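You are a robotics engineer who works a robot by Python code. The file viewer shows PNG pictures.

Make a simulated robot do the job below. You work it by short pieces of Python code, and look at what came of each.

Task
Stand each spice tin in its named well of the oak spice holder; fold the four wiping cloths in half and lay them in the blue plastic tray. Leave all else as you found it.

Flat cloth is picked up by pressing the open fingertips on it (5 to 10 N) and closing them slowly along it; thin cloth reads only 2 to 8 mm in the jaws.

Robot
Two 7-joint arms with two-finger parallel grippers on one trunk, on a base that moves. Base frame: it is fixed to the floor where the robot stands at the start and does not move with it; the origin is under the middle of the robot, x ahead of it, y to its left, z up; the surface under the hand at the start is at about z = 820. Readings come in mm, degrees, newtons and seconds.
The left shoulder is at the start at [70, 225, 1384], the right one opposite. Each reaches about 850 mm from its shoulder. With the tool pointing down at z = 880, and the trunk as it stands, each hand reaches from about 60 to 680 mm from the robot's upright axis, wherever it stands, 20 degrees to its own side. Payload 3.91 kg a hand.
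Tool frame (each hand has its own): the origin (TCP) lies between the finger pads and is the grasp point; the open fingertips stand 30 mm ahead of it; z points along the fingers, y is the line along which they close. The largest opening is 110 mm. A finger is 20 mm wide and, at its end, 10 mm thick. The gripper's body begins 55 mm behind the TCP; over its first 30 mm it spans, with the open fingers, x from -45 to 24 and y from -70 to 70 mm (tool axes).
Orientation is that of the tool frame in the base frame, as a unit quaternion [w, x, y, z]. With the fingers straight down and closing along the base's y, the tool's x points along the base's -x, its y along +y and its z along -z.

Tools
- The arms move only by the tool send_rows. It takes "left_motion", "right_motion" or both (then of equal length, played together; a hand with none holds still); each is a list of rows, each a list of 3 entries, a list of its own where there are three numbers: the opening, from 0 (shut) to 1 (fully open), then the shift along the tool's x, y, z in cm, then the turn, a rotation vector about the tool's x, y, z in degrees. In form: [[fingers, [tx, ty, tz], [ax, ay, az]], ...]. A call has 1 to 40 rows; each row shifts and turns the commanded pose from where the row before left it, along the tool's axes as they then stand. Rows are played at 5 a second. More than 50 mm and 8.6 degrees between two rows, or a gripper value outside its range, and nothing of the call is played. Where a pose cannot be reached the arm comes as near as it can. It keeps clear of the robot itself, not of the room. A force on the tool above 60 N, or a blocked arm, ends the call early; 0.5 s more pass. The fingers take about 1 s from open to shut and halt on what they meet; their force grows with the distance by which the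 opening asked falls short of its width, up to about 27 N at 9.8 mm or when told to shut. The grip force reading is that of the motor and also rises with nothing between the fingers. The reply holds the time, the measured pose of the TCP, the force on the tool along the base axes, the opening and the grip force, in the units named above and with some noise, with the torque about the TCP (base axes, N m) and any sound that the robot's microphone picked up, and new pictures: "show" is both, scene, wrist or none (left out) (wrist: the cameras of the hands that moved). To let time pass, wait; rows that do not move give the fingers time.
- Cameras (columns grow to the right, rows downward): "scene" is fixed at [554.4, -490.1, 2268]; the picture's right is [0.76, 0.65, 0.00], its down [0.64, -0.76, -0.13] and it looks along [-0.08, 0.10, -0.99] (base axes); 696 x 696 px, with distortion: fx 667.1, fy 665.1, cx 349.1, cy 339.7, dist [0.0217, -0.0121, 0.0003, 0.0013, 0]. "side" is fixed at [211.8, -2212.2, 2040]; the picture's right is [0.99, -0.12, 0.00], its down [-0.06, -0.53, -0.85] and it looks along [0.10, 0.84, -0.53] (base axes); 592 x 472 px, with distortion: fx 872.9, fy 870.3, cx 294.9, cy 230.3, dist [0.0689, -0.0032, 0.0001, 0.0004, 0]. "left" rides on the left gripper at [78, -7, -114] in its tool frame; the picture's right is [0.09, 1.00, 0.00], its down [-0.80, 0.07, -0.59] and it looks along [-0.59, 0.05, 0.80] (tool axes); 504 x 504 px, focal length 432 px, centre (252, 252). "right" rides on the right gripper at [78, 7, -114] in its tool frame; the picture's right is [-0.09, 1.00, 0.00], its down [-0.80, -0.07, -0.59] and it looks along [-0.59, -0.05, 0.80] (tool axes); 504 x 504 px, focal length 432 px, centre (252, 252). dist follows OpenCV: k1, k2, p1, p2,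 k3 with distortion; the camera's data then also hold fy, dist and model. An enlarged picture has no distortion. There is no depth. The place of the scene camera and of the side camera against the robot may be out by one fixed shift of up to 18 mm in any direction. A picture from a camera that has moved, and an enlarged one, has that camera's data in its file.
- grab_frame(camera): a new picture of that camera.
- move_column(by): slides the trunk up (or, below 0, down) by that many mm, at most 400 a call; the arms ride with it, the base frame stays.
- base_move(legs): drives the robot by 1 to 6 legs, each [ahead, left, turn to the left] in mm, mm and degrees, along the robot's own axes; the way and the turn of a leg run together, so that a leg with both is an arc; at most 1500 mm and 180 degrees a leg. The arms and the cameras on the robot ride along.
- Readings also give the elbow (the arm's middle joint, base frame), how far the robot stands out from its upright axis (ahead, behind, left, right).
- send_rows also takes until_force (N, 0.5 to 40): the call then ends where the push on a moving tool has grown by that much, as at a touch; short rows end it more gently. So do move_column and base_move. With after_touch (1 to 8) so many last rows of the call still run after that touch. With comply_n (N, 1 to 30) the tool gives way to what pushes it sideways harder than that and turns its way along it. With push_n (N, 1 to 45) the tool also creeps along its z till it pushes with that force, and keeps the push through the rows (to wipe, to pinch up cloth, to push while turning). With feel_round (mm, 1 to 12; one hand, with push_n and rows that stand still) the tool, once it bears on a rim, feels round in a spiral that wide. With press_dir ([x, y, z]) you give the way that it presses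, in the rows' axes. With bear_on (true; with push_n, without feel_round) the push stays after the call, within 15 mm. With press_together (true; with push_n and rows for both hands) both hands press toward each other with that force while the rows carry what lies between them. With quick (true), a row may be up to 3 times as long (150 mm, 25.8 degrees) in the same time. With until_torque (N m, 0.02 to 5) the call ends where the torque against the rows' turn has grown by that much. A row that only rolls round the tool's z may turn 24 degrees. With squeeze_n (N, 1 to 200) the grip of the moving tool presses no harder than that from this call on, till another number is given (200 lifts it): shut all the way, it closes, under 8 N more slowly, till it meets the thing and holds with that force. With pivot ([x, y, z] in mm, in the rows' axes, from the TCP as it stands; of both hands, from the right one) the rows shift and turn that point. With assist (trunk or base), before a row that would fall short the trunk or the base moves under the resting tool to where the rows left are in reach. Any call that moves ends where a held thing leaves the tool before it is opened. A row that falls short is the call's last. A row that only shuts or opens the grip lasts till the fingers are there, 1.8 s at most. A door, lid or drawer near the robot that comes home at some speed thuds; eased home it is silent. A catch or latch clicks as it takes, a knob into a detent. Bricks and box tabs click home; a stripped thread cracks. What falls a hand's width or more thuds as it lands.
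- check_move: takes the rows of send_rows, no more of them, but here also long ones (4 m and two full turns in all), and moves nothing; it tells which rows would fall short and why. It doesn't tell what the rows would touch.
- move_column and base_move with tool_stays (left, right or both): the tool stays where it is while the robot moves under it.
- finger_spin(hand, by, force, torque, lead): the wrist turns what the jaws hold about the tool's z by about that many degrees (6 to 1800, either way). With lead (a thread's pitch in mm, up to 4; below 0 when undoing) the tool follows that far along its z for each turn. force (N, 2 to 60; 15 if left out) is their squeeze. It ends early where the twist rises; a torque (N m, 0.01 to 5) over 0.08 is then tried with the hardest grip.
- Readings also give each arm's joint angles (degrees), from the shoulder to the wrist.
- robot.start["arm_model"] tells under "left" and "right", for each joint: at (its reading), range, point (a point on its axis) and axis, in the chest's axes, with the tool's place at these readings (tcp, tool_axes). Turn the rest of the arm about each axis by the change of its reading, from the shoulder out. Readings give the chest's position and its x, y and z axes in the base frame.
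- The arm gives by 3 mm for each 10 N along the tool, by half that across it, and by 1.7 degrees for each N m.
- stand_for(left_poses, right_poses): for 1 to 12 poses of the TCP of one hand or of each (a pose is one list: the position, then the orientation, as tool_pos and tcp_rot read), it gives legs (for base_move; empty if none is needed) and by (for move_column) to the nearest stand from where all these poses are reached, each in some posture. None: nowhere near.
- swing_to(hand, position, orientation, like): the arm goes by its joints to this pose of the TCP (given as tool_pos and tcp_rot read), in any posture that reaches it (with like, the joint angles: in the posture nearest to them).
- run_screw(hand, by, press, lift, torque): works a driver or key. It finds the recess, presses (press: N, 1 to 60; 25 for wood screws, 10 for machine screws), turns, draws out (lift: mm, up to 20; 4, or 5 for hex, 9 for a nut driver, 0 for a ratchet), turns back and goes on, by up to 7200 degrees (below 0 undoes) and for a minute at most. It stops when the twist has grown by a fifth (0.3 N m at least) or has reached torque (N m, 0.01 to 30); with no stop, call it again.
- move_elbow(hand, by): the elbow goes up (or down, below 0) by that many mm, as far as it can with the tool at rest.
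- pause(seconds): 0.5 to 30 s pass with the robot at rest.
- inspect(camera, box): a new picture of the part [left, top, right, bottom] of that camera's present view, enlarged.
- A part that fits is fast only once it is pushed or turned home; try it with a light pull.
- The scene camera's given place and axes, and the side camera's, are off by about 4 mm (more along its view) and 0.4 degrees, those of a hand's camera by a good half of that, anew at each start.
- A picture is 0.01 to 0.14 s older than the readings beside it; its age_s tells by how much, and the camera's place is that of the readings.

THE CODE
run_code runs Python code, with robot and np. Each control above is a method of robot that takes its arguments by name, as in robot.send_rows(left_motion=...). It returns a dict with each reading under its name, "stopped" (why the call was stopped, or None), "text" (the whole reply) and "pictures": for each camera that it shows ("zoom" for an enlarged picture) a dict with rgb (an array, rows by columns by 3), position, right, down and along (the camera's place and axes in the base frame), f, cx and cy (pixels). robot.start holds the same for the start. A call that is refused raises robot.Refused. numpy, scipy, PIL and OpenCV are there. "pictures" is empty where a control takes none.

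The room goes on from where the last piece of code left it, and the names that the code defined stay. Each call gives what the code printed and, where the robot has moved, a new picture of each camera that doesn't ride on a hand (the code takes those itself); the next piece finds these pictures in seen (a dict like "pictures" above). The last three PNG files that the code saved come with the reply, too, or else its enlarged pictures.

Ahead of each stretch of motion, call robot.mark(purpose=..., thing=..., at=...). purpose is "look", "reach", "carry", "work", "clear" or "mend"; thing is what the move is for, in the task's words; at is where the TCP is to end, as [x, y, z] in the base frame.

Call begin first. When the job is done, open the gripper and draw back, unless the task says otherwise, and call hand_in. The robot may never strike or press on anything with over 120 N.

Request:
begin()

```text
The code runs in /workdir/runs/start0.
clock: 0.0
left_tool_pos: [443.5, -6.7, 1044.6]
left_tcp_rot: [-0.001, 0.0, 1.0, 0.001]
left_ft_force: [0.0, 0.0, 0.0]
left_ft_torque: [0.0, 0.0, 0.0]
left_opening: 110.2
left_grasp_force: 0.0
left_joint angles: [14.2, -7.2, -32.3, 99.4, 3.7, -115.2, 29.6]
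left_elbow: [159.0, 177.0, 1101.0]
right_tool_pos: [339.8, -511.3, 1075.8]
right_tcp_rot: [-0.001, 0.0, 1.0, 0.001]
right_ft_force: [0.0, 0.0, 0.0]
right_ft_torque: [0.0, 0.0, 0.0]
right_opening: 110.2
right_grasp_force: 0.0
right_joint angles: [-15.0, 127.7, -28.8, 110.4, -35.5, 20.2, 115.9]
right_elbow: [132.0, -468.0, 1549.0]
trunk travel left (down, up): [-879.0, 61.0]
robot x, y, heading: [0.6, 2.0, -0.3]
stands out: [490.0, 260.0, 280.0, 580.0]
chest position: [4.2, -3.2, 1383.5]
chest axes: [[1.0, 0.0, -0.003], [0.0, 1.0, 0.0023], [0.003, -0.0023, 1.0]]
at 0 s; pictures: scene, side
```

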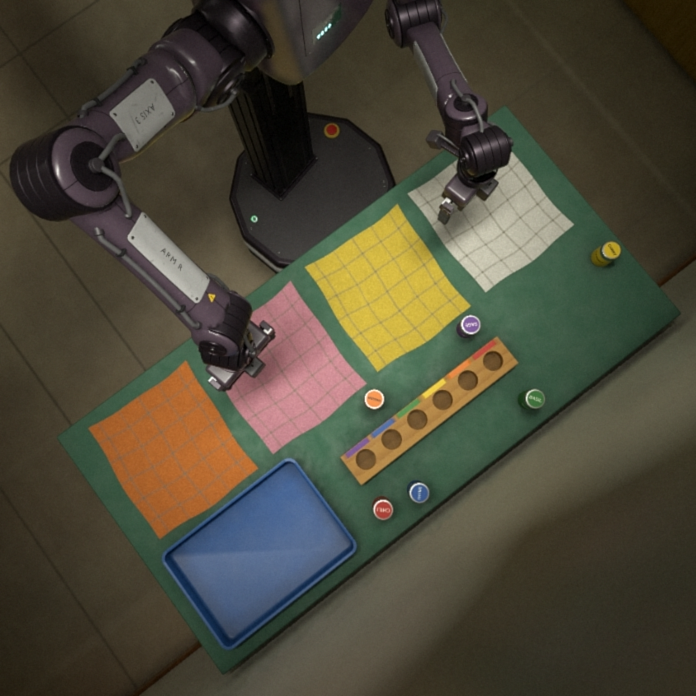

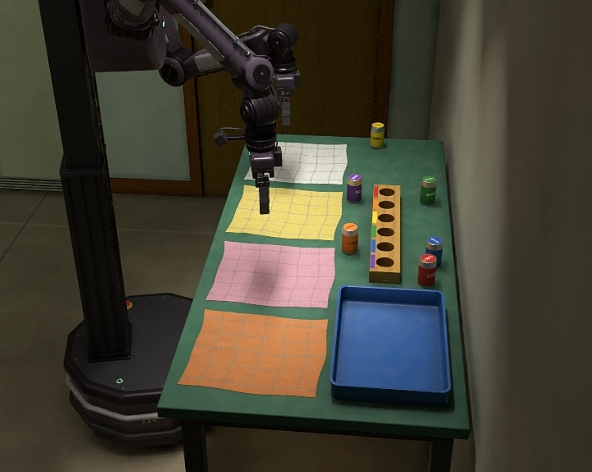

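```python
import numpy as np, cv2, json
from PIL import Image
print(robot.start.keys())
for k,v in robot.start.items():
    if k not in('pictures','text'): print(k, v)
for k,p in robot.start['pictures'].items():
    print(k,{a:(b if a!='rgb' else b.shape) for a,b in p.items()})
z=robot.inspect(camera='scene',box=[325,300,555,530])
print(z['text'])
print({a:(b if a!='rgb' else b.shape) for a,b in z['pictures']['zoom'].items()})
Image.fromarray(z['pictures']['zoom']['rgb']).save('z1.png')
z2=robot.inspect(camera='side',box=[320,160,460,300])
Image.fromarray(z2['pictures']['zoom']['rgb']).save('z2.png')
```

```text
dict_keys(['stopped', 'text', 'clock', 'left_tool_pos', 'left_tcp_rot', 'left_ft_force', 'left_ft_torque', 'left_opening', 'left_grasp_force', 'left_joint angles', 'left_elbow', 'right_tool_pos', 'right_tcp_rot', 'right_ft_force', 'right_ft_torque', 'right_opening', 'right_grasp_force', 'right_joint angles', 'right_elbow', 'trunk travel left (down, up)', 'robot x, y, heading', 'stands out', 'chest position', 'chest axes', 'pictures', 'arm_model'])
stopped None
clock 0.0
left_tool_pos [443.5, -6.7, 1044.6]
left_tcp_rot [-0.001, 0.0, 1.0, 0.001]
left_ft_force [0.0, 0.0, 0.0]
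left_ft_torque [0.0, 0.0, 0.0]
left_opening 110.2
left_grasp_force 0.0
left_joint angles [14.2, -7.2, -32.3, 99.4, 3.7, -115.2, 29.6]
left_elbow [159.0, 177.0, 1101.0]
right_tool_pos [339.8, -511.3, 1075.8]
right_tcp_rot [-0.001, 0.0, 1.0, 0.001]
right_ft_force [0.0, 0.0, 0.0]
right_ft_torque [0.0, 0.0, 0.0]
right_opening 110.2
right_grasp_force 0.0
right_joint angles [-15.0, 127.7, -28.8, 110.4, -35.5, 20.2, 115.9]
right_elbow [132.0, -468.0, 1549.0]
trunk travel left (down, up) [-879.0, 61.0]
robot x, y, heading [0.6, 2.0, -0.3]
stands out [490.0, 260.0, 280.0, 580.0]
chest position [4.2, -3.2, 1383.5]
chest axes [[1.0, 0.0, -0.003], [0.0, 1.0, 0.0023], [0.003, -0.0023, 1.0]]
arm_model {'left': {'at': [14.22, -7.25, -32.26, 99.41, 3.74, -115.18, 29.6], 'range': [[-66.0, 170.0], [-23.0, 147.0], [-147.0, 147.0], [2.0, 144.0], [-84.0, 84.0], [-115.0, 115.0], [-172.0, 172.0]], 'point': [[65.8, 158.2, 0.0], [65.8, 228.2, -0.1], [88.0, 216.6, -86.6], [155.8, 179.1, -282.8], [377.4, 32.1, -178.3], [436.3, -1.3, -146.0], [436.6, -1.5, -201.0]], 'axis': [[0.0, -1.0, 0.0023], [0.9686, 0.0006, 0.2485], [-0.2465, 0.1283, 0.9606], [-0.5436, -0.8389, -0.0275], [-0.3744, 0.213, 0.9025], [-0.4935, -0.8698, 0.0006], [-0.0048, 0.0034, 1.0]], 'slides': [False, False, False, False, False, False, False], 'tcp': [437.2, -2.0, -336.0], 'tool_axes': [[-1.0, -0.0005, -0.0048], [-0.0004, 1.0, -0.0034], [0.0048, -0.0034, -1.0]]}, 'right': {'at': [-15.0, 127.7, -28.76, 110.36, -35.5, 20.21, 115.87], 'range': [[-66.0, 170.0], [-23.0, 147.0], [-147.0, 147.0], [2.0, 144.0], [-84.0, 84.0], [-115.0, 115.0], [-172.0, 172.0]], 'point': [[65.8, -151.8, 0.7], [65.8, -221.8, 0.9], [79.9, -292.9, 54.3], [127.8, -464.7, 167.0], [320.8, -482.2, -42.9], [332.4, -505.8, -113.2], [332.7, -506.0, -168.2]], 'axis':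 [[0.0, -1.0, 0.0023], [-0.9667, 0.0006, 0.256], [0.1566, -0.7898, 0.593], [0.6427, 0.5374, 0.5461], [0.4077, -0.8433, 0.3501], [0.8999, 0.4361, 0.0026], [0.0045, -0.0033, -1.0]], 'slides': [False, False, False, False, False, False, False], 'tcp': [333.3, -506.4, -303.2], 'tool_axes': [[-1.0, 0.0003, -0.0045], [0.0003, 1.0, -0.0033], [0.0045, -0.0033, -1.0]]}}
scene {'position': array([ 554.4, -490.1, 2268. ]), 'right': array([0.7641, 0.645 , 0.    ]), 'down': array([ 0.6399, -0.7581, -0.126 ]), 'along': array([-0.0812,  0.0962, -0.992 ]), 'f': 667.1, 'cx': 349.1, 'cy': 339.7, 'fy': 665.1, 'dist': array([ 0.0217, -0.0121,  0.0003,  0.0013,  0.    ]), 'model': 'radial', 'age_s': 0.101, 'rgb': (696, 696, 3)}
right {'position': array([ 261.1, -504.2, 1190.7]), 'right': array([0.088 , 0.9961, 0.0018]), 'down': array([ 0.8022, -0.0719,  0.5928]), 'along': array([ 0.5905, -0.0507, -0.8054]), 'f': 431.8, 'cx': 252.0, 'cy': 252.0, 'age_s': 0.019, 'rgb': (504, 504, 3)}
left {'position': array([ 366.2,  -12.9, 1158. ]), 'right': array([-0.0886,  0.9961,  0.0021]), 'down': array([0.802 , 0.07  , 0.5933]), 'along': array([ 0.5908,  0.0543, -0.8051]), 'f': 431.8, 'cx': 252.0, 'cy': 252.0, 'age_s': 0.047, 'rgb': (504, 504, 3)}
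side {'position': array([  211.8, -2212.2,  2040. ]), 'right': array([ 0.9926, -0.1215,  0.    ]), 'down': array([-0.0646, -0.528 , -0.8468]), 'along': array([ 0.1029,  0.8405, -0.5319]), 'f': 872.9, 'cx': 294.9, 'cy': 230.3, 'fy': 870.3, 'dist': array([ 0.0689, -0.0032,  0.0001,  0.0004,  0.    ]), 'model': 'radial', 'age_s': 0.06, 'rgb': (472, 592, 3)}
3.02 times; it has an f, cx and cy of its own
{'position': array([ 554.4, -490.1, 2268. ]), 'right': array([0.7641, 0.645 , 0.    ]), 'down': array([ 0.6399, -0.7581, -0.126 ]), 'along': array([-0.0812,  0.0962, -0.992 ]), 'f': 2015.5, 'cx': 74.3, 'cy': 120.3, 'age_s': 0.101, 'rgb': (696, 696, 3)}
at 0 s; pictures: z1.png, z2.png
```

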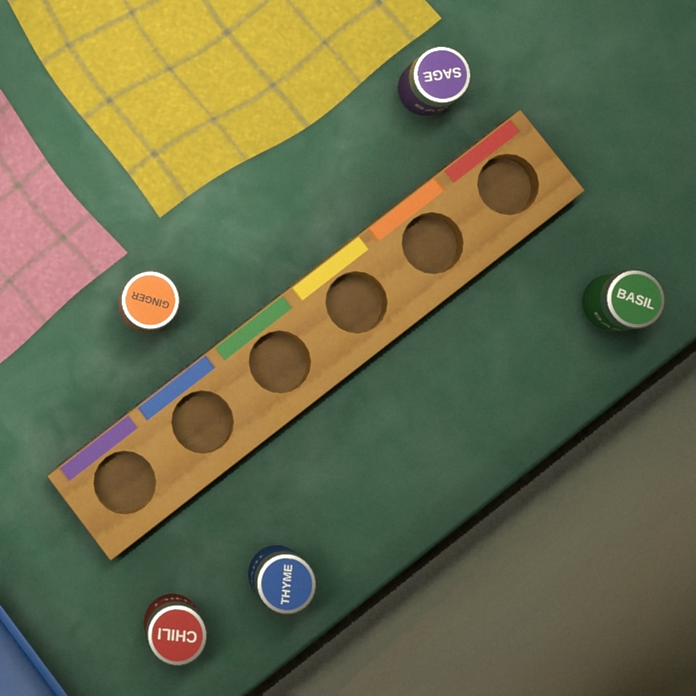

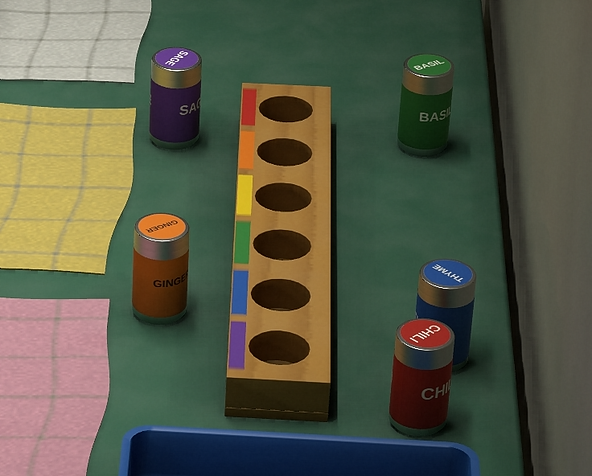

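```python
for c in ('left','right'):
    g=robot.grab_frame(camera=c)
    Image.fromarray(g['pictures'][c]['rgb']).resize((1008,1008),Image.LANCZOS).save(f'{c}.png')
z=robot.inspect(camera='scene',box=[560,200,660,300])
Image.fromarray(z['pictures']['zoom']['rgb']).save('z1.png')
```

```text
at 0 s; pictures: left.png, right.png, z1.png
```

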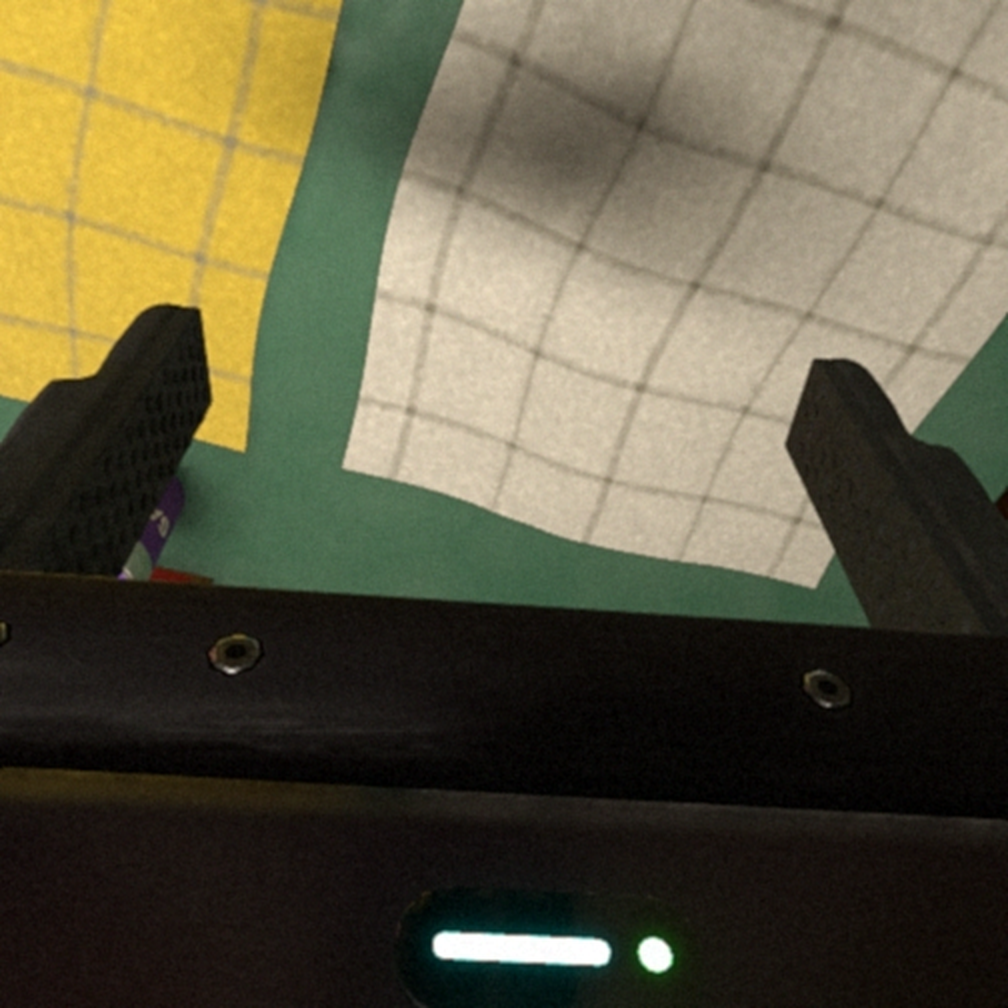

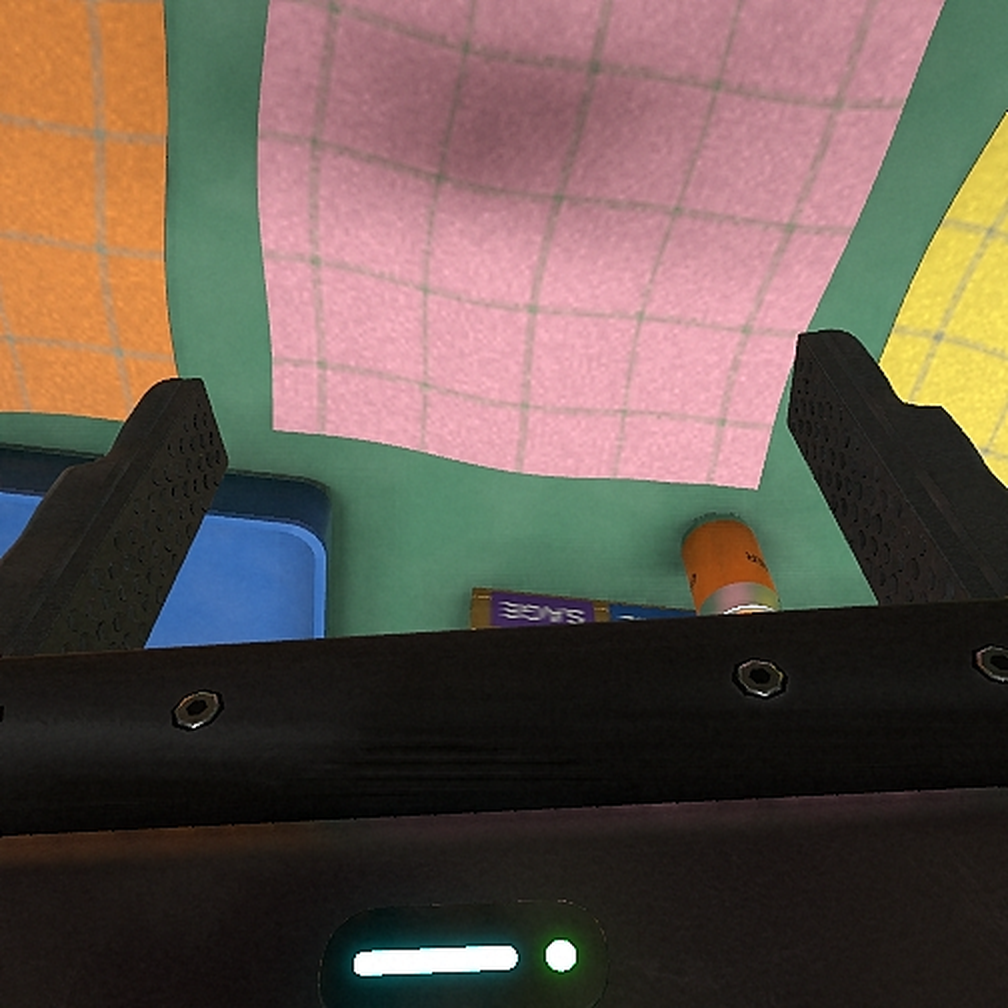

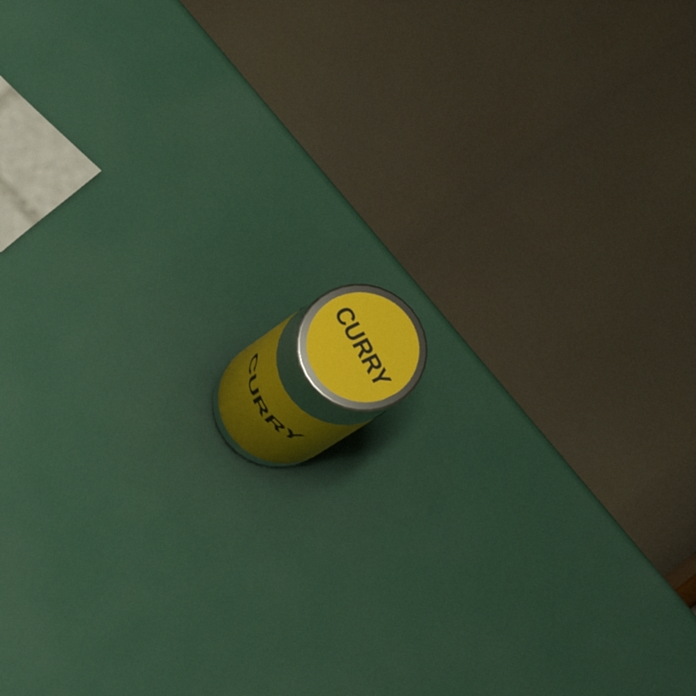

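```python
from scipy.spatial.transform import Rotation as Rot
def ray(p,u,v):
    fy=p.get('fy',p['f'])
    if 'dist' in p:
        K=np.array([[p['f'],0,p['cx']],[0,fy,p['cy']],[0,0,1.]])
        x,y=cv2.undistortPoints(np.array([[[u,v]]],float),K,np.array(p['dist']))[0,0]
    else:
        x,y=(u-p['cx'])/p['f'],(v-p['cy'])/fy
    d=x*np.array(p['right'])+y*np.array(p['down'])+np.array(p['along'])
    return np.array(p['position'],float),d/np.linalg.norm(d)
def onz(p,u,v,z):
    o,d=ray(p,u,v); return o+d*(z-o[2])/d[2]
def proj(p,P):
    P=np.asarray(P,float); q=P-np.array(p['position'])
    zz=q@p['along']; x=(q@p['right'])/zz; y=(q@p['down'])/zz
    if 'dist' in p:
        k1,k2,p1,p2,k3=p['dist']; r2=x*x+y*y; s=1+k1*r2+k2*r2*r2+k3*r2**3
        x,y=x*s+2*p1*x*y+p2*(r2+2*x*x), y*s+p1*(r2+2*y*y)+2*p2*x*y
    return np.stack([p['f']*x+p['cx'],p.get('fy',p['f'])*y+p['cy']],-1)
def tri(rs):
    A=np.zeros((3,3));b=np.zeros(3)
    for o,d in rs:
        M=np.eye(3)-np.outer(d,d);A+=M;b+=M@o
    X=np.linalg.solve(A,b)
    return X,[float(np.linalg.norm(np.cross(X-o,d))) for o,d in rs]
def ortho(p,z,x0,x1,y0,y1,s=1.0,grid=50,name=None):
    # picture: up = +x, left=+y
    xs=x1-np.arange(int((x1-x0)*s))/s; ys=y1-np.arange(int((y1-y0)*s))/s
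    X,Y=np.meshgrid(xs,ys,indexing='ij')
    uv=proj(p,np.stack([X,Y,np.full_like(X,z)],-1)).astype(np.float32)
    im=cv2.remap(p['rgb'],uv[...,0],uv[...,1],cv2.INTER_CUBIC).copy()
    if grid:
        ov=im.copy()
        for x in range(int(np.ceil(x0/grid))*grid,int(x1),grid):
            r=int(round((x1-x)*s)); cv2.line(ov,(0,r),(im.shape[1],r),(255,255,255),1)
        for y in range(int(np.ceil(y0/grid))*grid,int(y1),grid):
            c=int(round((y1-y)*s)); cv2.line(ov,(c,0),(c,im.shape[0]),(255,255,255),1)
        im=cv2.addWeighted(ov,.25,im,.75,0)
        for x in range(int(np.ceil(x0/grid))*grid,int(x1),grid):
            cv2.putText(im,str(x),(2,int((x1-x)*s)-2),0,.4,(255,255,255),1)
        for y in range(int(np.ceil(y0/grid))*grid,int(y1),grid):
            cv2.putText(im,str(y),(int((y1-y)*s)+2,12),0,.4,(255,255,255),1)
    if name: Image.fromarray(im).save(name)
    return im
S0=robot.start['pictures']
ortho(S0['scene'],820,150,950,-1150,350,s=1,name='o.png');
```

```text
at 0 s; pictures: o.png
```

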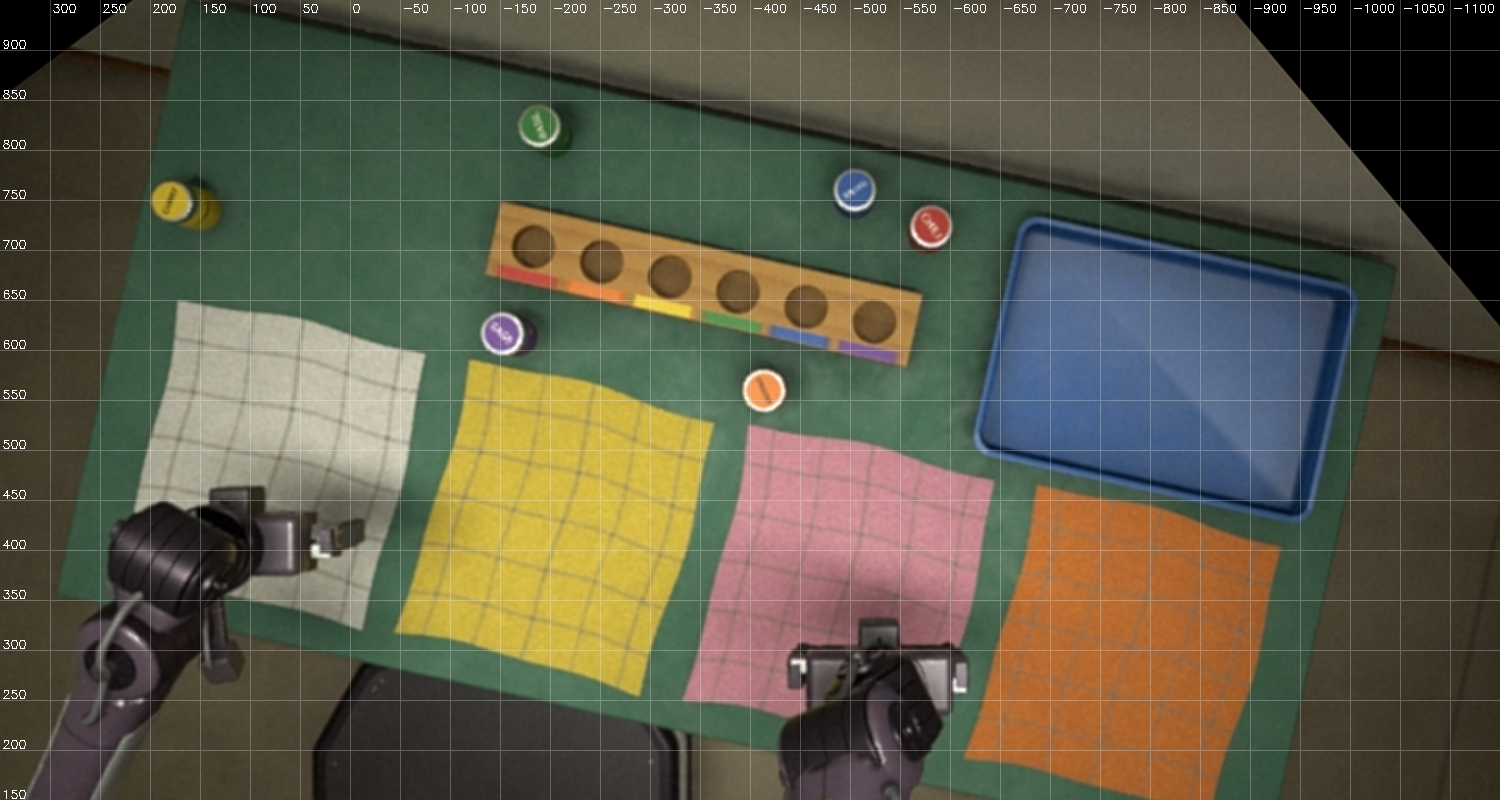

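```python
ZS={}
for n,(c,b) in {'a':('side',[40,230,340,470]),'b':('side',[310,270,490,450]),'c':('scene',[150,445,370,665])}.items():
    z=robot.inspect(camera=c,box=b)['pictures']['zoom']; ZS[n]=z
    im=z['rgb']
    if n=='a': im=(255*(im/255.)**0.55).astype(np.uint8)
    Image.fromarray(im).resize((im.shape[1]*3//2,im.shape[0]*3//2),Image.LANCZOS).save(f'z{n}.png')
```

```text
at 0 s; pictures: za.png, zb.png, zc.png
```

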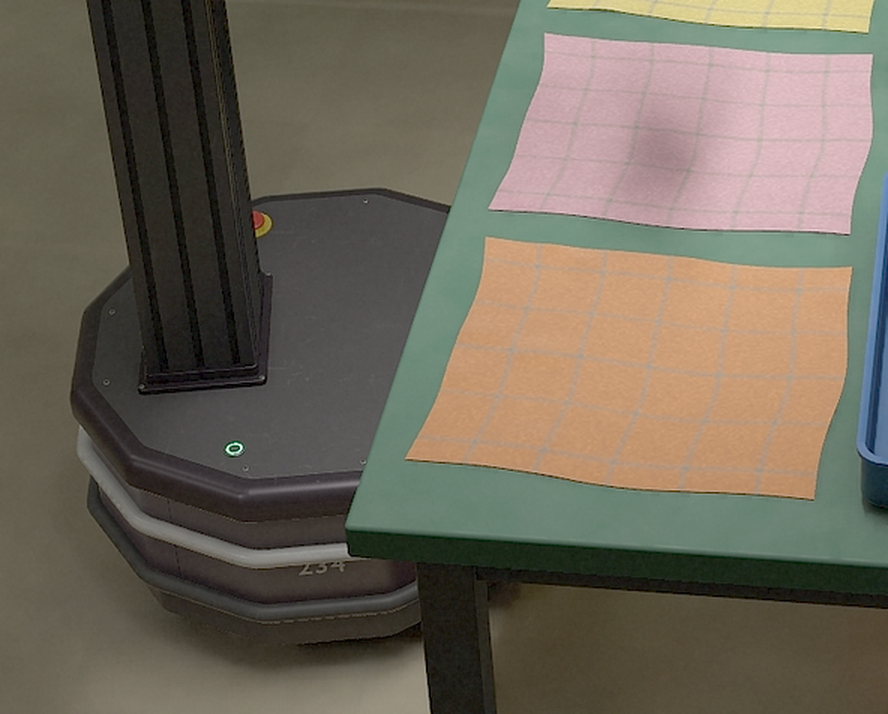

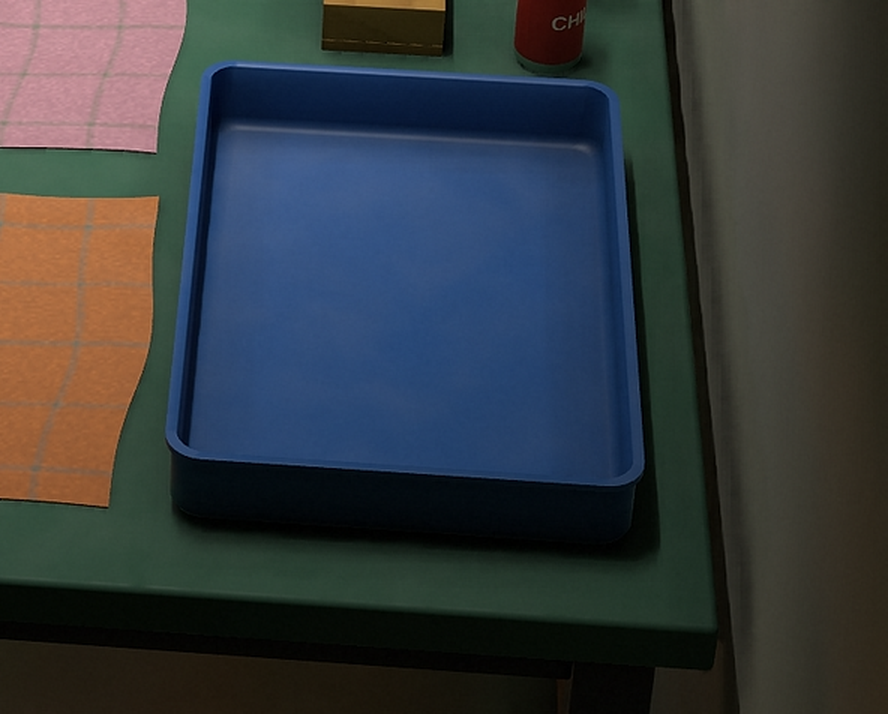

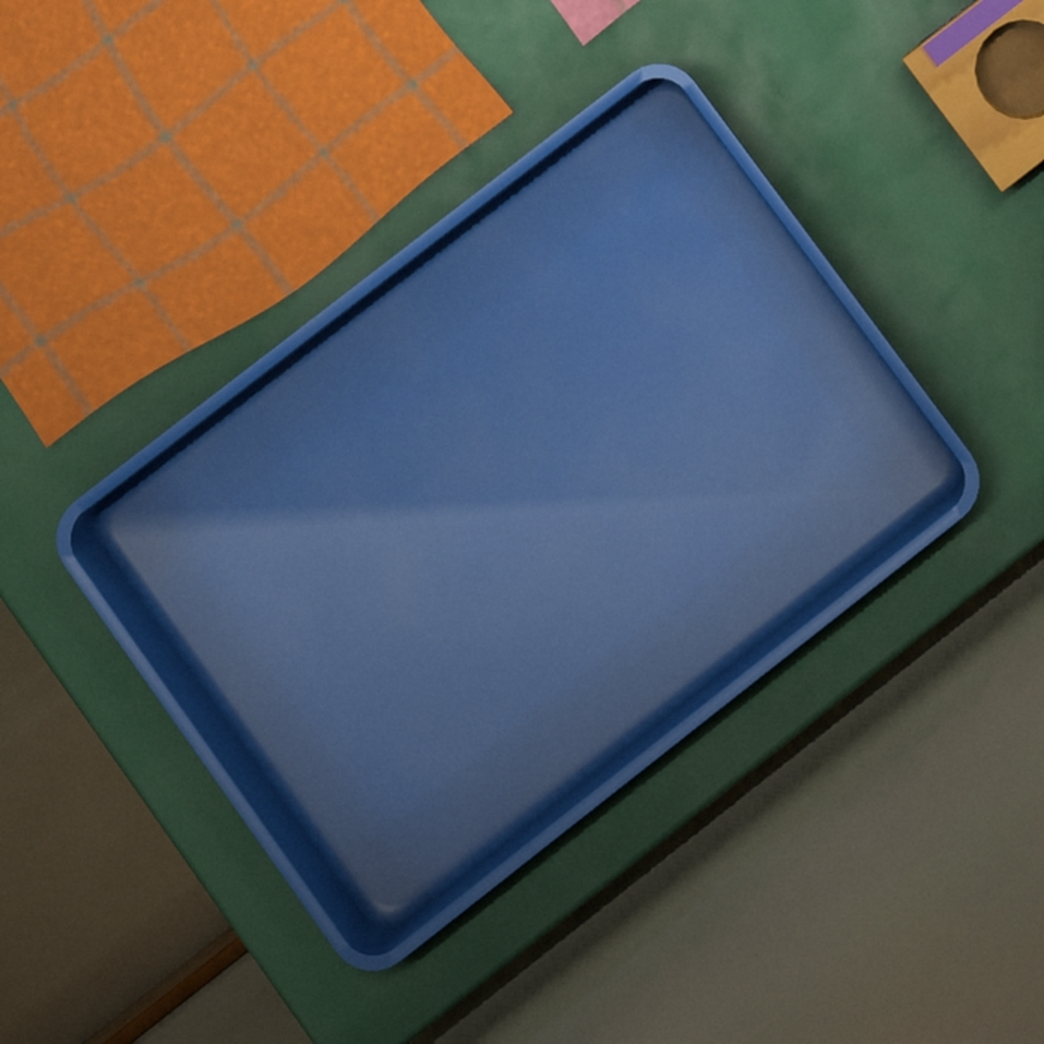

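```python
def zoom(c,b): return robot.inspect(camera=c,box=[int(x) for x in b])['pictures']['zoom']
def zoom_at(c,P,half,base=None):
    p=base if base is not None else robot.grab_frame(camera=c)['pictures'][c]
    u,v=proj(p,P); H,W=p['rgb'].shape[:2]
    l=int(np.clip(u-half,0,W-2*half)); t=int(np.clip(v-half,0,H-2*half))
    return zoom(c,[l,t,l+2*half,t+2*half])
corn0={'W_fl':(650,172),'W_fr':(596,-74),'W_nr':(320,-13),
'Y_fl':(590,-119),'Y_fr':(527,-364),'Y_nl':(318,-44),'Y_nr':(254,-290),
'P_fl':(524,-398),'P_fr':(470,-644),'P_nl':(250,-333),
'O_fl':(464,-686),'O_fr':(403,-930),'O_nl':(191,-614),'O_nr':(130,-858)}
tiles=[];ZC={}
for c in ('scene','side'):
    for k,(x,y) in corn0.items():
        z=zoom_at(c,[x,y,820],58 if c=='scene' else 48,S0[c]); ZC[c,k]=z
        u,v=proj(z,[x,y,820]); u=int(u);v=int(v)
        t=np.zeros((160,160,3),np.uint8)
        sub=cv2.getRectSubPix(z['rgb'],(161,161),(u,v))[:160,:160].copy()
        cv2.putText(sub,k,(2,12),0,.45,(255,255,255),1)
        ZC[c,k]['off']=(u-80,v-80)
        tiles.append(sub)
M=np.vstack([np.hstack(tiles[i*7:(i+1)*7]) for i in range(4)])
Image.fromarray(M).save('m.png')
```

```text
at 0 s; pictures: m.png
```

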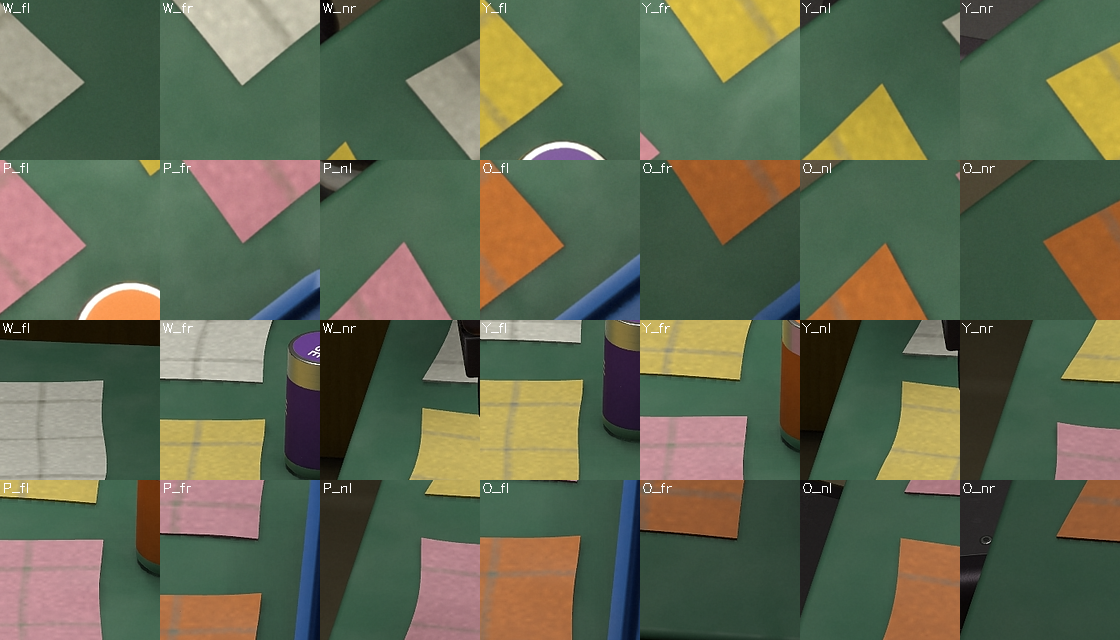

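```python
keys=list(corn0)
px_scene=[(84,82),(242,85),(406,80),(563,85),(724,83),(882,84),(1046,80),(86,245),(243,243),(404,242),(564,245),(723,245),(886,243),(1043,242)]
px_side=[(103.5,380),(262.5,382),(423,380),(582.5,379.5),(740,379),(902,381),(1061,378.5),(103.5,540),(258.5,538),(421,538),(580.5,536),(737,537.5),(901,538.5),(1057,536)]
OBS=[] # (camera name, pic, key, u, v)
for c,px in (('scene',px_scene),('side',px_side)):
    for k,(u,v) in zip(keys,px):
        z=ZC[c,k]; OBS.append((c,z,k,z['off'][0]+u%160,z['off'][1]+v%160))
hand={'left':{'W_fr':(342,468),'W_fl':(817,589),'Y_fl':(246,452)},'right':{'P_fr':(273,430),'P_fl':(758,489)}}
for c in hand:
    for k,(u,v) in hand[c].items():
        OBS.append((c,S0[c],k,(u+.5)/2-.5,(v+.5)/2-.5))
for k in keys:
    rs=[(o[0],ray(o[1],o[3],o[4]),onz(o[1],o[3],o[4],821)) for o in OBS if o[2]==k]
    print(k,[(r[0],r[2][:2].round(1).tolist()) for r in rs], tri([r[1] for r in rs[:2]]))
```

```text
W_fl [('scene', [651.3, 171.6]), ('side', [668.7, 196.0]), ('left', [653.9, 177.5])] (array([656.05691671, 162.15676112, 838.91151234]), [6.09856425590923, 6.0985642559092454])
W_fr [('scene', [597.6, -75.2]), ('side', [612.2, -55.2]), ('left', [598.9, -68.1])] (array([602.23259184, -80.59374594, 836.05714865]), [5.200941510760665, 5.200941510760772])
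W_nr [('scene', [321.7, -11.8]), ('side', [335.0, 8.8])] (array([328.98204935, -18.25026489, 837.28202856]), [4.643909144560712, 4.643909144560774])
Y_fl [('scene', [592.0, -120.1]), ('side', [606.2, -98.3]), ('left', [593.8, -112.2])] (array([ 596.26955707, -125.22729851,  837.19533157]), [4.784106696227549, 4.784106696227301])
Y_fr [('scene', [528.6, -364.0]), ('side', [540.3, -346.6])] (array([ 532.79619003, -365.91963013,  834.28728351]), [4.022145688778027, 4.022145688777861])
Y_nl [('scene', [319.7, -45.0]), ('side', [332.0, -24.5])] (array([326.47093765, -50.88120992, 836.95848461]), [4.1959893156098715, 4.195989315609788])
Y_nr [('scene', [255.6, -288.9]), ('side', [265.9, -271.4])] (array([ 261.98609666, -291.45298305,  834.71733203]), [3.505042047194417, 3.505042047194222])
P_fl [('scene', [526.8, -398.3]), ('side', [538.4, -382.3]), ('right', [534.0, -394.0])] (array([ 531.05271759, -399.8860811 ,  833.35026901]), [4.112360644207674, 4.112360644207819])
P_fr [('scene', [471.3, -644.1]), ('side', [480.7, -629.5]), ('right', [475.8, -638.6])] (array([ 475.08700164, -643.47220211,  832.36142897]), [3.1485890880142176, 3.148589088014285])
P_nl [('scene', [251.6, -332.7]), ('side', [261.6, -314.5])] (array([ 257.85474431, -334.8669331 ,  835.17979331]), [3.2786904007864, 3.2786904007863473])
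O_fl [('scene', [466.3, -686.5]), ('side', [475.7, -670.8])] (array([ 470.04054675, -685.40039515,  833.12564539]), [3.0729082431398447, 3.0729082431398385])
O_fr [('scene', [404.9, -930.3]), ('side', [411.3, -918.4])] (array([ 407.82238757, -927.83087781,  830.32165518]), [2.009783348269542, 2.0097833482694023])
O_nl [('scene', [193.6, -613.4]), ('side', [201.0, -599.4])] (array([ 198.75558242, -612.79101351,  831.97022526]), [2.4023579002564137, 2.4023579002563986])
O_nr [('scene', [131.6, -857.7]), ('side', [137.0, -844.9])] (array([ 136.11566804, -855.32342653,  830.88109889]), [1.5731694198228012, 1.5731694198228008])
at 0 s; pictures: none, as the robot has not moved
```

```python
tin0={'curry':(741,150),'basil':(808,-203),'sage':(612,-168),'ginger':(560,-418),'thyme':(748,-503),'chili':(714,-576)}
ZT={};tiles=[]
for c in('scene','side'):
    for k,(x,y) in tin0.items():
        z=zoom_at(c,[x,y,860],58 if c=='scene' else 48,S0[c]); ZT[c,k]=z
        u,v=proj(z,[x,y,860]).astype(int)
        z['off']=(u-120,v-120)
        tiles.append(cv2.getRectSubPix(z['rgb'],(241,241),(int(u),int(v)))[:240,:240].copy())
Image.fromarray(np.vstack([np.hstack(tiles[:6]),np.hstack(tiles[6:])])).save('m.png')
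ZH={}
ZH['s1']=zoom('scene',[330,385,446,501]);ZH['s2']=zoom('scene',[410,320,526,436])
Image.fromarray(np.hstack([ZH['s1']['rgb'],ZH['s2']['rgb']])).save('h.png')
ZH['d']=zoom('side',[330,180,450,290]);Image.fromarray(cv2.resize(ZH['d']['rgb'],None,fx=2,fy=2,interpolation=cv2.INTER_CUBIC)).save('hd.png')
```

```text
at 0 s; pictures: m.png, h.png, hd.png
```

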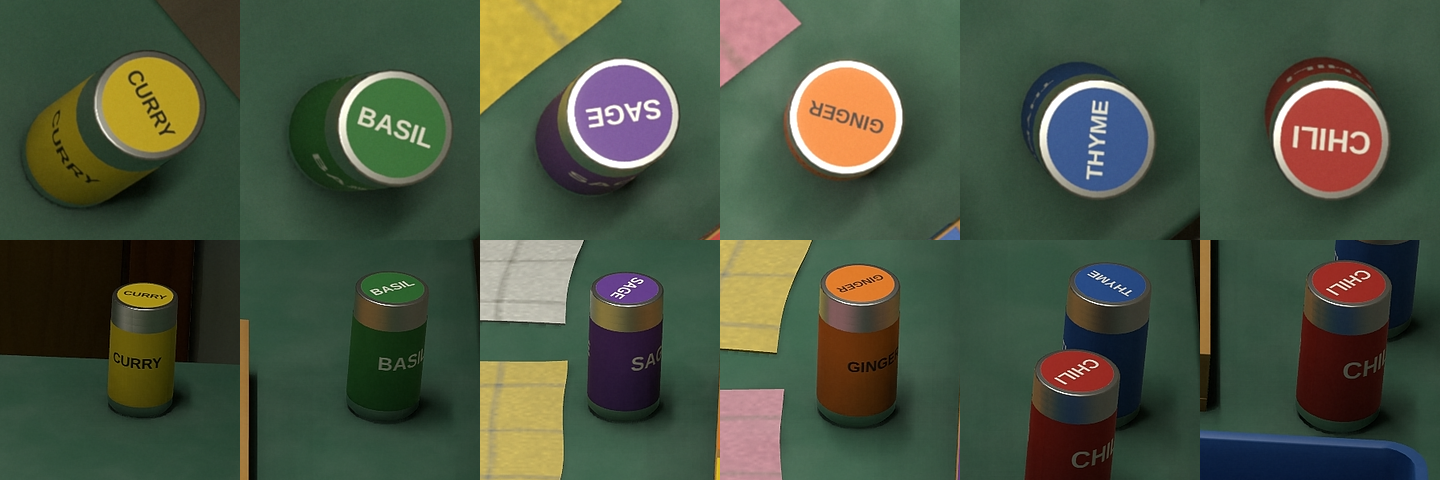

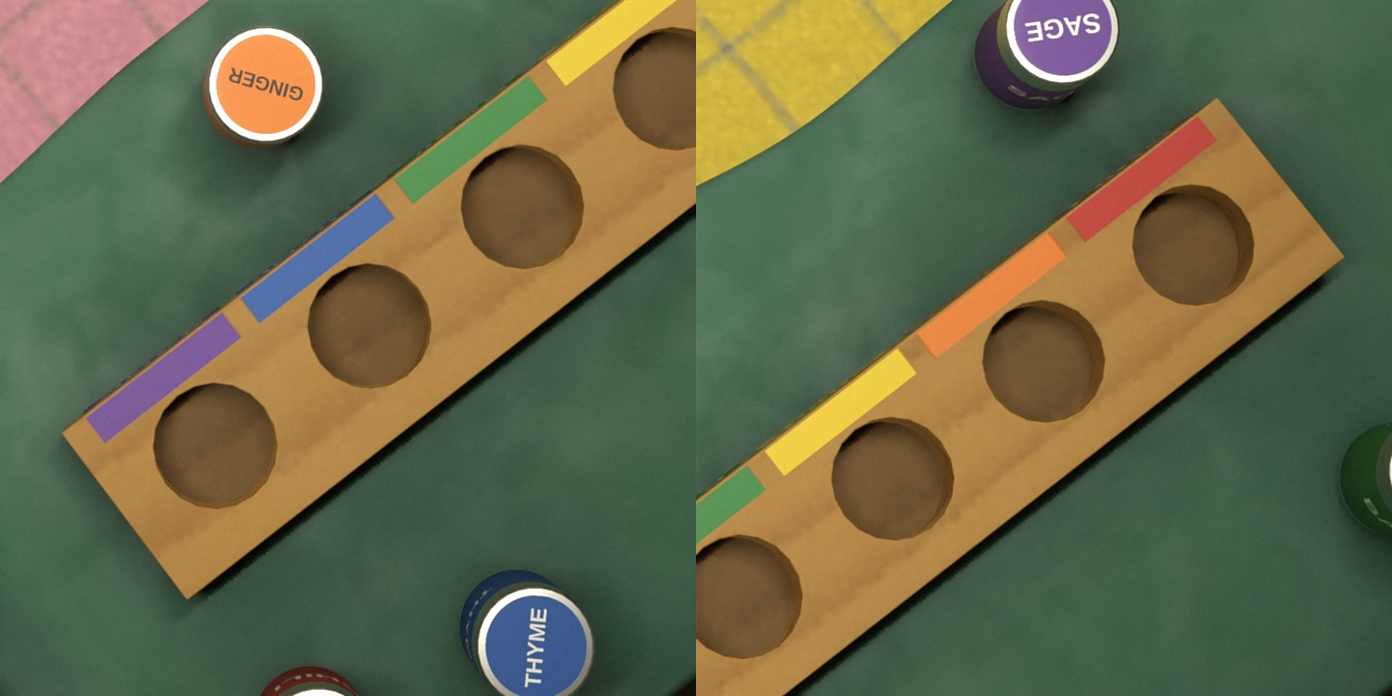

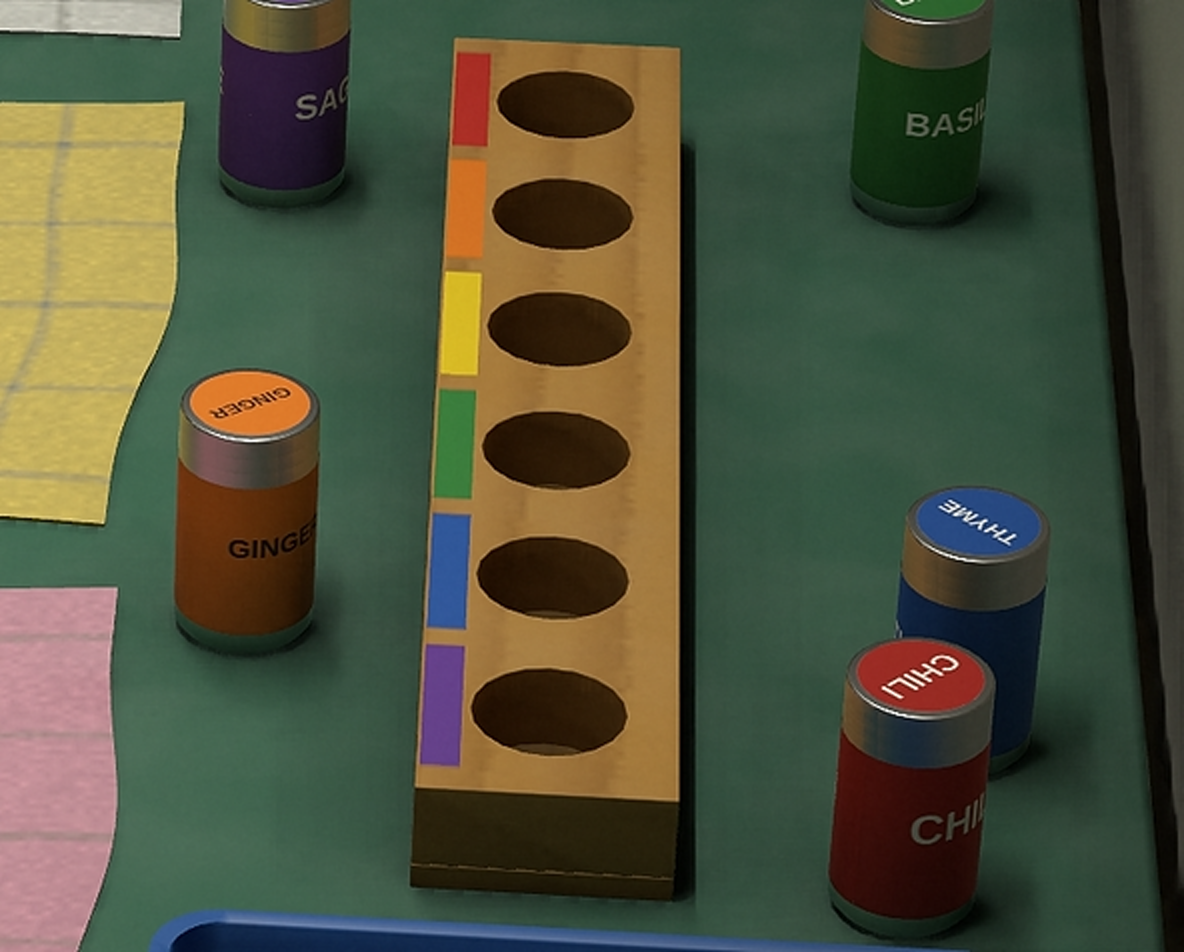

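```python
from scipy.optimize import least_squares
tk=list(tin0)
ts=[(149.5,104.5),(395.5,128),(622.5,113),(846,117),(1097,139),(1331,138.5)]
td=[(145,295.5),(392,287),(626,287),(860,283.5),(1110,283),(1348,283)]
for c,px in(('scene',ts),('side',td)):
    for k,(u,v) in zip(tk,px):
        z=ZT[c,k]; OBS.append((c,z,'t_'+k,z['off'][0]+u%240,z['off'][1]+v%240))
for k,(u,v) in {'w_sage':(215,445.5),'w_thyme':(369.5,325.5),'w_basil':(522.5,206.5),'h_nr':(62,433),'h_fr':(187,600)}.items(): OBS.append(('scene',ZH['s1'],k,u,v))
for k,(u,v) in {'w_curry':(893,478.5),'w_ginger':(1044,361),'w_chili':(1193.5,244.5),'h_nl':(1217,98),'h_fl':(1344,257)}.items(): OBS.append(('scene',ZH['s2'],k,u-696,v))
for k,(u,v) in {'w_chili':(565.5,104),'w_ginger':(562.5,214),'w_curry':(559.5,329),'w_basil':(556.5,450),'w_thyme':(553,577),'w_sage':(549.5,712),'h_nl':(455,38),'h_fl':(680,48),'h_nr':(415,787),'h_fr':(679,801)}.items(): OBS.append(('side',ZH['d'],k,(u+.5)/2-.5,(v+.5)/2-.5))
CAMS=['scene','side','left','right']
def corr(p,c,cp):
    # cp: 6 params in the camera's own axes (shift mm, rotation rad)
    A=np.array([p['right'],p['down'],p['along']]).T
    U,_,Vt=np.linalg.svd(A);A=U@Vt
    B=A@Rot.from_rotvec(cp[3:]).as_matrix()
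    q=dict(p);q['position']=np.array(p['position'])+A@cp[:3];q['right'],q['down'],q['along']=B.T
    return q
CP={c:np.zeros(6) for c in CAMS};PT={}
ZT_PRI=(820,3)
def bundle(verbose=True):
    ks=sorted({o[2] for o in OBS})
    for k in ks:
        if k not in PT:
            oo=[o for o in OBS if o[2]==k]
            PT[k]=tri([ray(o[1],o[3],o[4]) for o in oo])[0] if len(oo)>1 else onz(oo[0][1],oo[0][3],oo[0][4],821)
    x0=np.concatenate([np.concatenate([CP[c] for c in CAMS]),[821,895,855],np.zeros(3)]+[PT[k] for k in ks])
    def un(x):
        return {c:x[6*i:6*i+6] for i,c in enumerate(CAMS)},x[24:27],x[27:30],{k:x[30+3*i:33+3*i] for i,k in enumerate(ks)}
    def res(x,det=False):
        cp,zs,sh,pt=un(x);r=[];cache={}
        for c,p,k,u,v in OBS:
            if id(p) not in cache: cache[id(p)]=corr(p,c,cp[c])
            q=cache[id(p)]; d=np.linalg.norm(pt[k]-q['position'])
            e=(proj(q,pt[k])-[u,v])*d/p['f']
            r+=list(e/0.5)
            if det and np.linalg.norm(e)>0.9: print('  res',c,k,e.round(2))
        for c in CAMS:
            if c in('scene','side'):
                A=np.array([S0[c]['right'],S0[c]['down'],S0[c]['along']])
                r+=list((cp[c][:3]-A@sh)/[3,3,5]); r+=list(cp[c][3:]/np.radians(.3))
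            else:
                r+=list(cp[c][:3]/1.6); r+=list(cp[c][3:]/np.radians(.2))
        r+=list(sh/8); r.append((zs[0]-1-ZT_PRI[0])/ZT_PRI[1])
        for k in ks:
            if k[0] in 'WYPO': r.append((pt[k][2]-zs[0])/.4)
            elif k[0]=='t': r.append((pt[k][2]-zs[1])/.3)
            elif k[0] in 'wh': r.append((pt[k][2]-zs[2])/.3)
        return np.array(r)
    s=least_squares(res,x0,x_scale='jac',loss='soft_l1',f_scale=2)
    cp,zs,sh,pt=un(s.x);CP.update(cp);PT.update(pt);res(s.x,True)
    if verbose:
        print('cost',s.cost,'z',zs.round(1),'shift',sh.round(1))
        for c in CAMS: print(c,CP[c][:3].round(1),np.degrees(CP[c][3:]).round(2))
    return zs
zs=bundle()
for k in PT: print(k,PT[k].round(1))
d=PT['w_chili']-PT['w_sage'];print(np.degrees(np.arctan2(-d[0],d[1])),np.linalg.norm(d)/5)
print('tin dia',113*np.linalg.norm(PT['t_ginger']-S0['scene']['position'])/ZT['scene','ginger']['f'],'well',122.5*np.linalg.norm(PT['w_thyme']-S0['scene']['position'])/ZH['s1']['f'])
```

```text
cost 9.762138248327538 z [820.3 892.9 852.5] shift [ 4.8  5.  -2.6]
scene [ 7.6 -1.3  1.9] [ 0.04 -0.02  0.26]
side [4.8 0.1 6.3] [-0.18 -0.27  0.16]
left [-0.9  1.2  0.3] [-0.12 -0.13 -0.01]
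right [ 0.4 -1.3 -0.7] [ 0.17  0.08 -0.18]
O_fl [ 468.8 -679.8  820.6]
O_fr [ 406.1 -923.6  820.2]
O_nl [ 196.2 -606.   820.1]
O_nr [ 133.2 -849.9  820.2]
P_fl [ 530.6 -392.7  820.2]
P_fr [ 473.9 -637.6  820.2]
P_nl [ 255.6 -325.5  820.4]
W_fl [657.4 176.5 820.3]
W_fr [602.5 -70.  820.2]
W_nr [327.4  -5.2 820.3]
Y_fl [ 596.7 -114.4  820.5]
Y_fr [ 532.3 -358.1  820.3]
Y_nl [324.9 -38.4 820.3]
Y_nr [ 259.8 -281.9  820.2]
h_fl [ 749.6 -154.5  852.5]
h_fr [ 657.3 -564.5  852.5]
h_nl [ 679.7 -138.7  852.4]
h_nr [ 587.3 -548.7  852.5]
t_basil [ 816.8 -199.6  893. ]
t_chili [ 719.5 -571.3  892.9]
t_curry [746.7 150.  892.9]
t_ginger [ 564.2 -411.8  893. ]
t_sage [ 619.3 -163.4  893.1]
t_thyme [ 754.5 -498.9  893. ]
w_basil [ 661.  -384.8  852.5]
w_chili [ 705.8 -185.3  852.5]
w_curry [ 676.  -318.3  852.5]
w_ginger [ 690.9 -251.8  852.5]
w_sage [ 631.1 -517.7  852.5]
w_thyme [ 646.  -451.2  852.5]
-12.678881133868298 68.1564786510378
tin dia 38.95460882882429 well 43.50781362959189
at 0 s; pictures: none, as the robot has not moved
```

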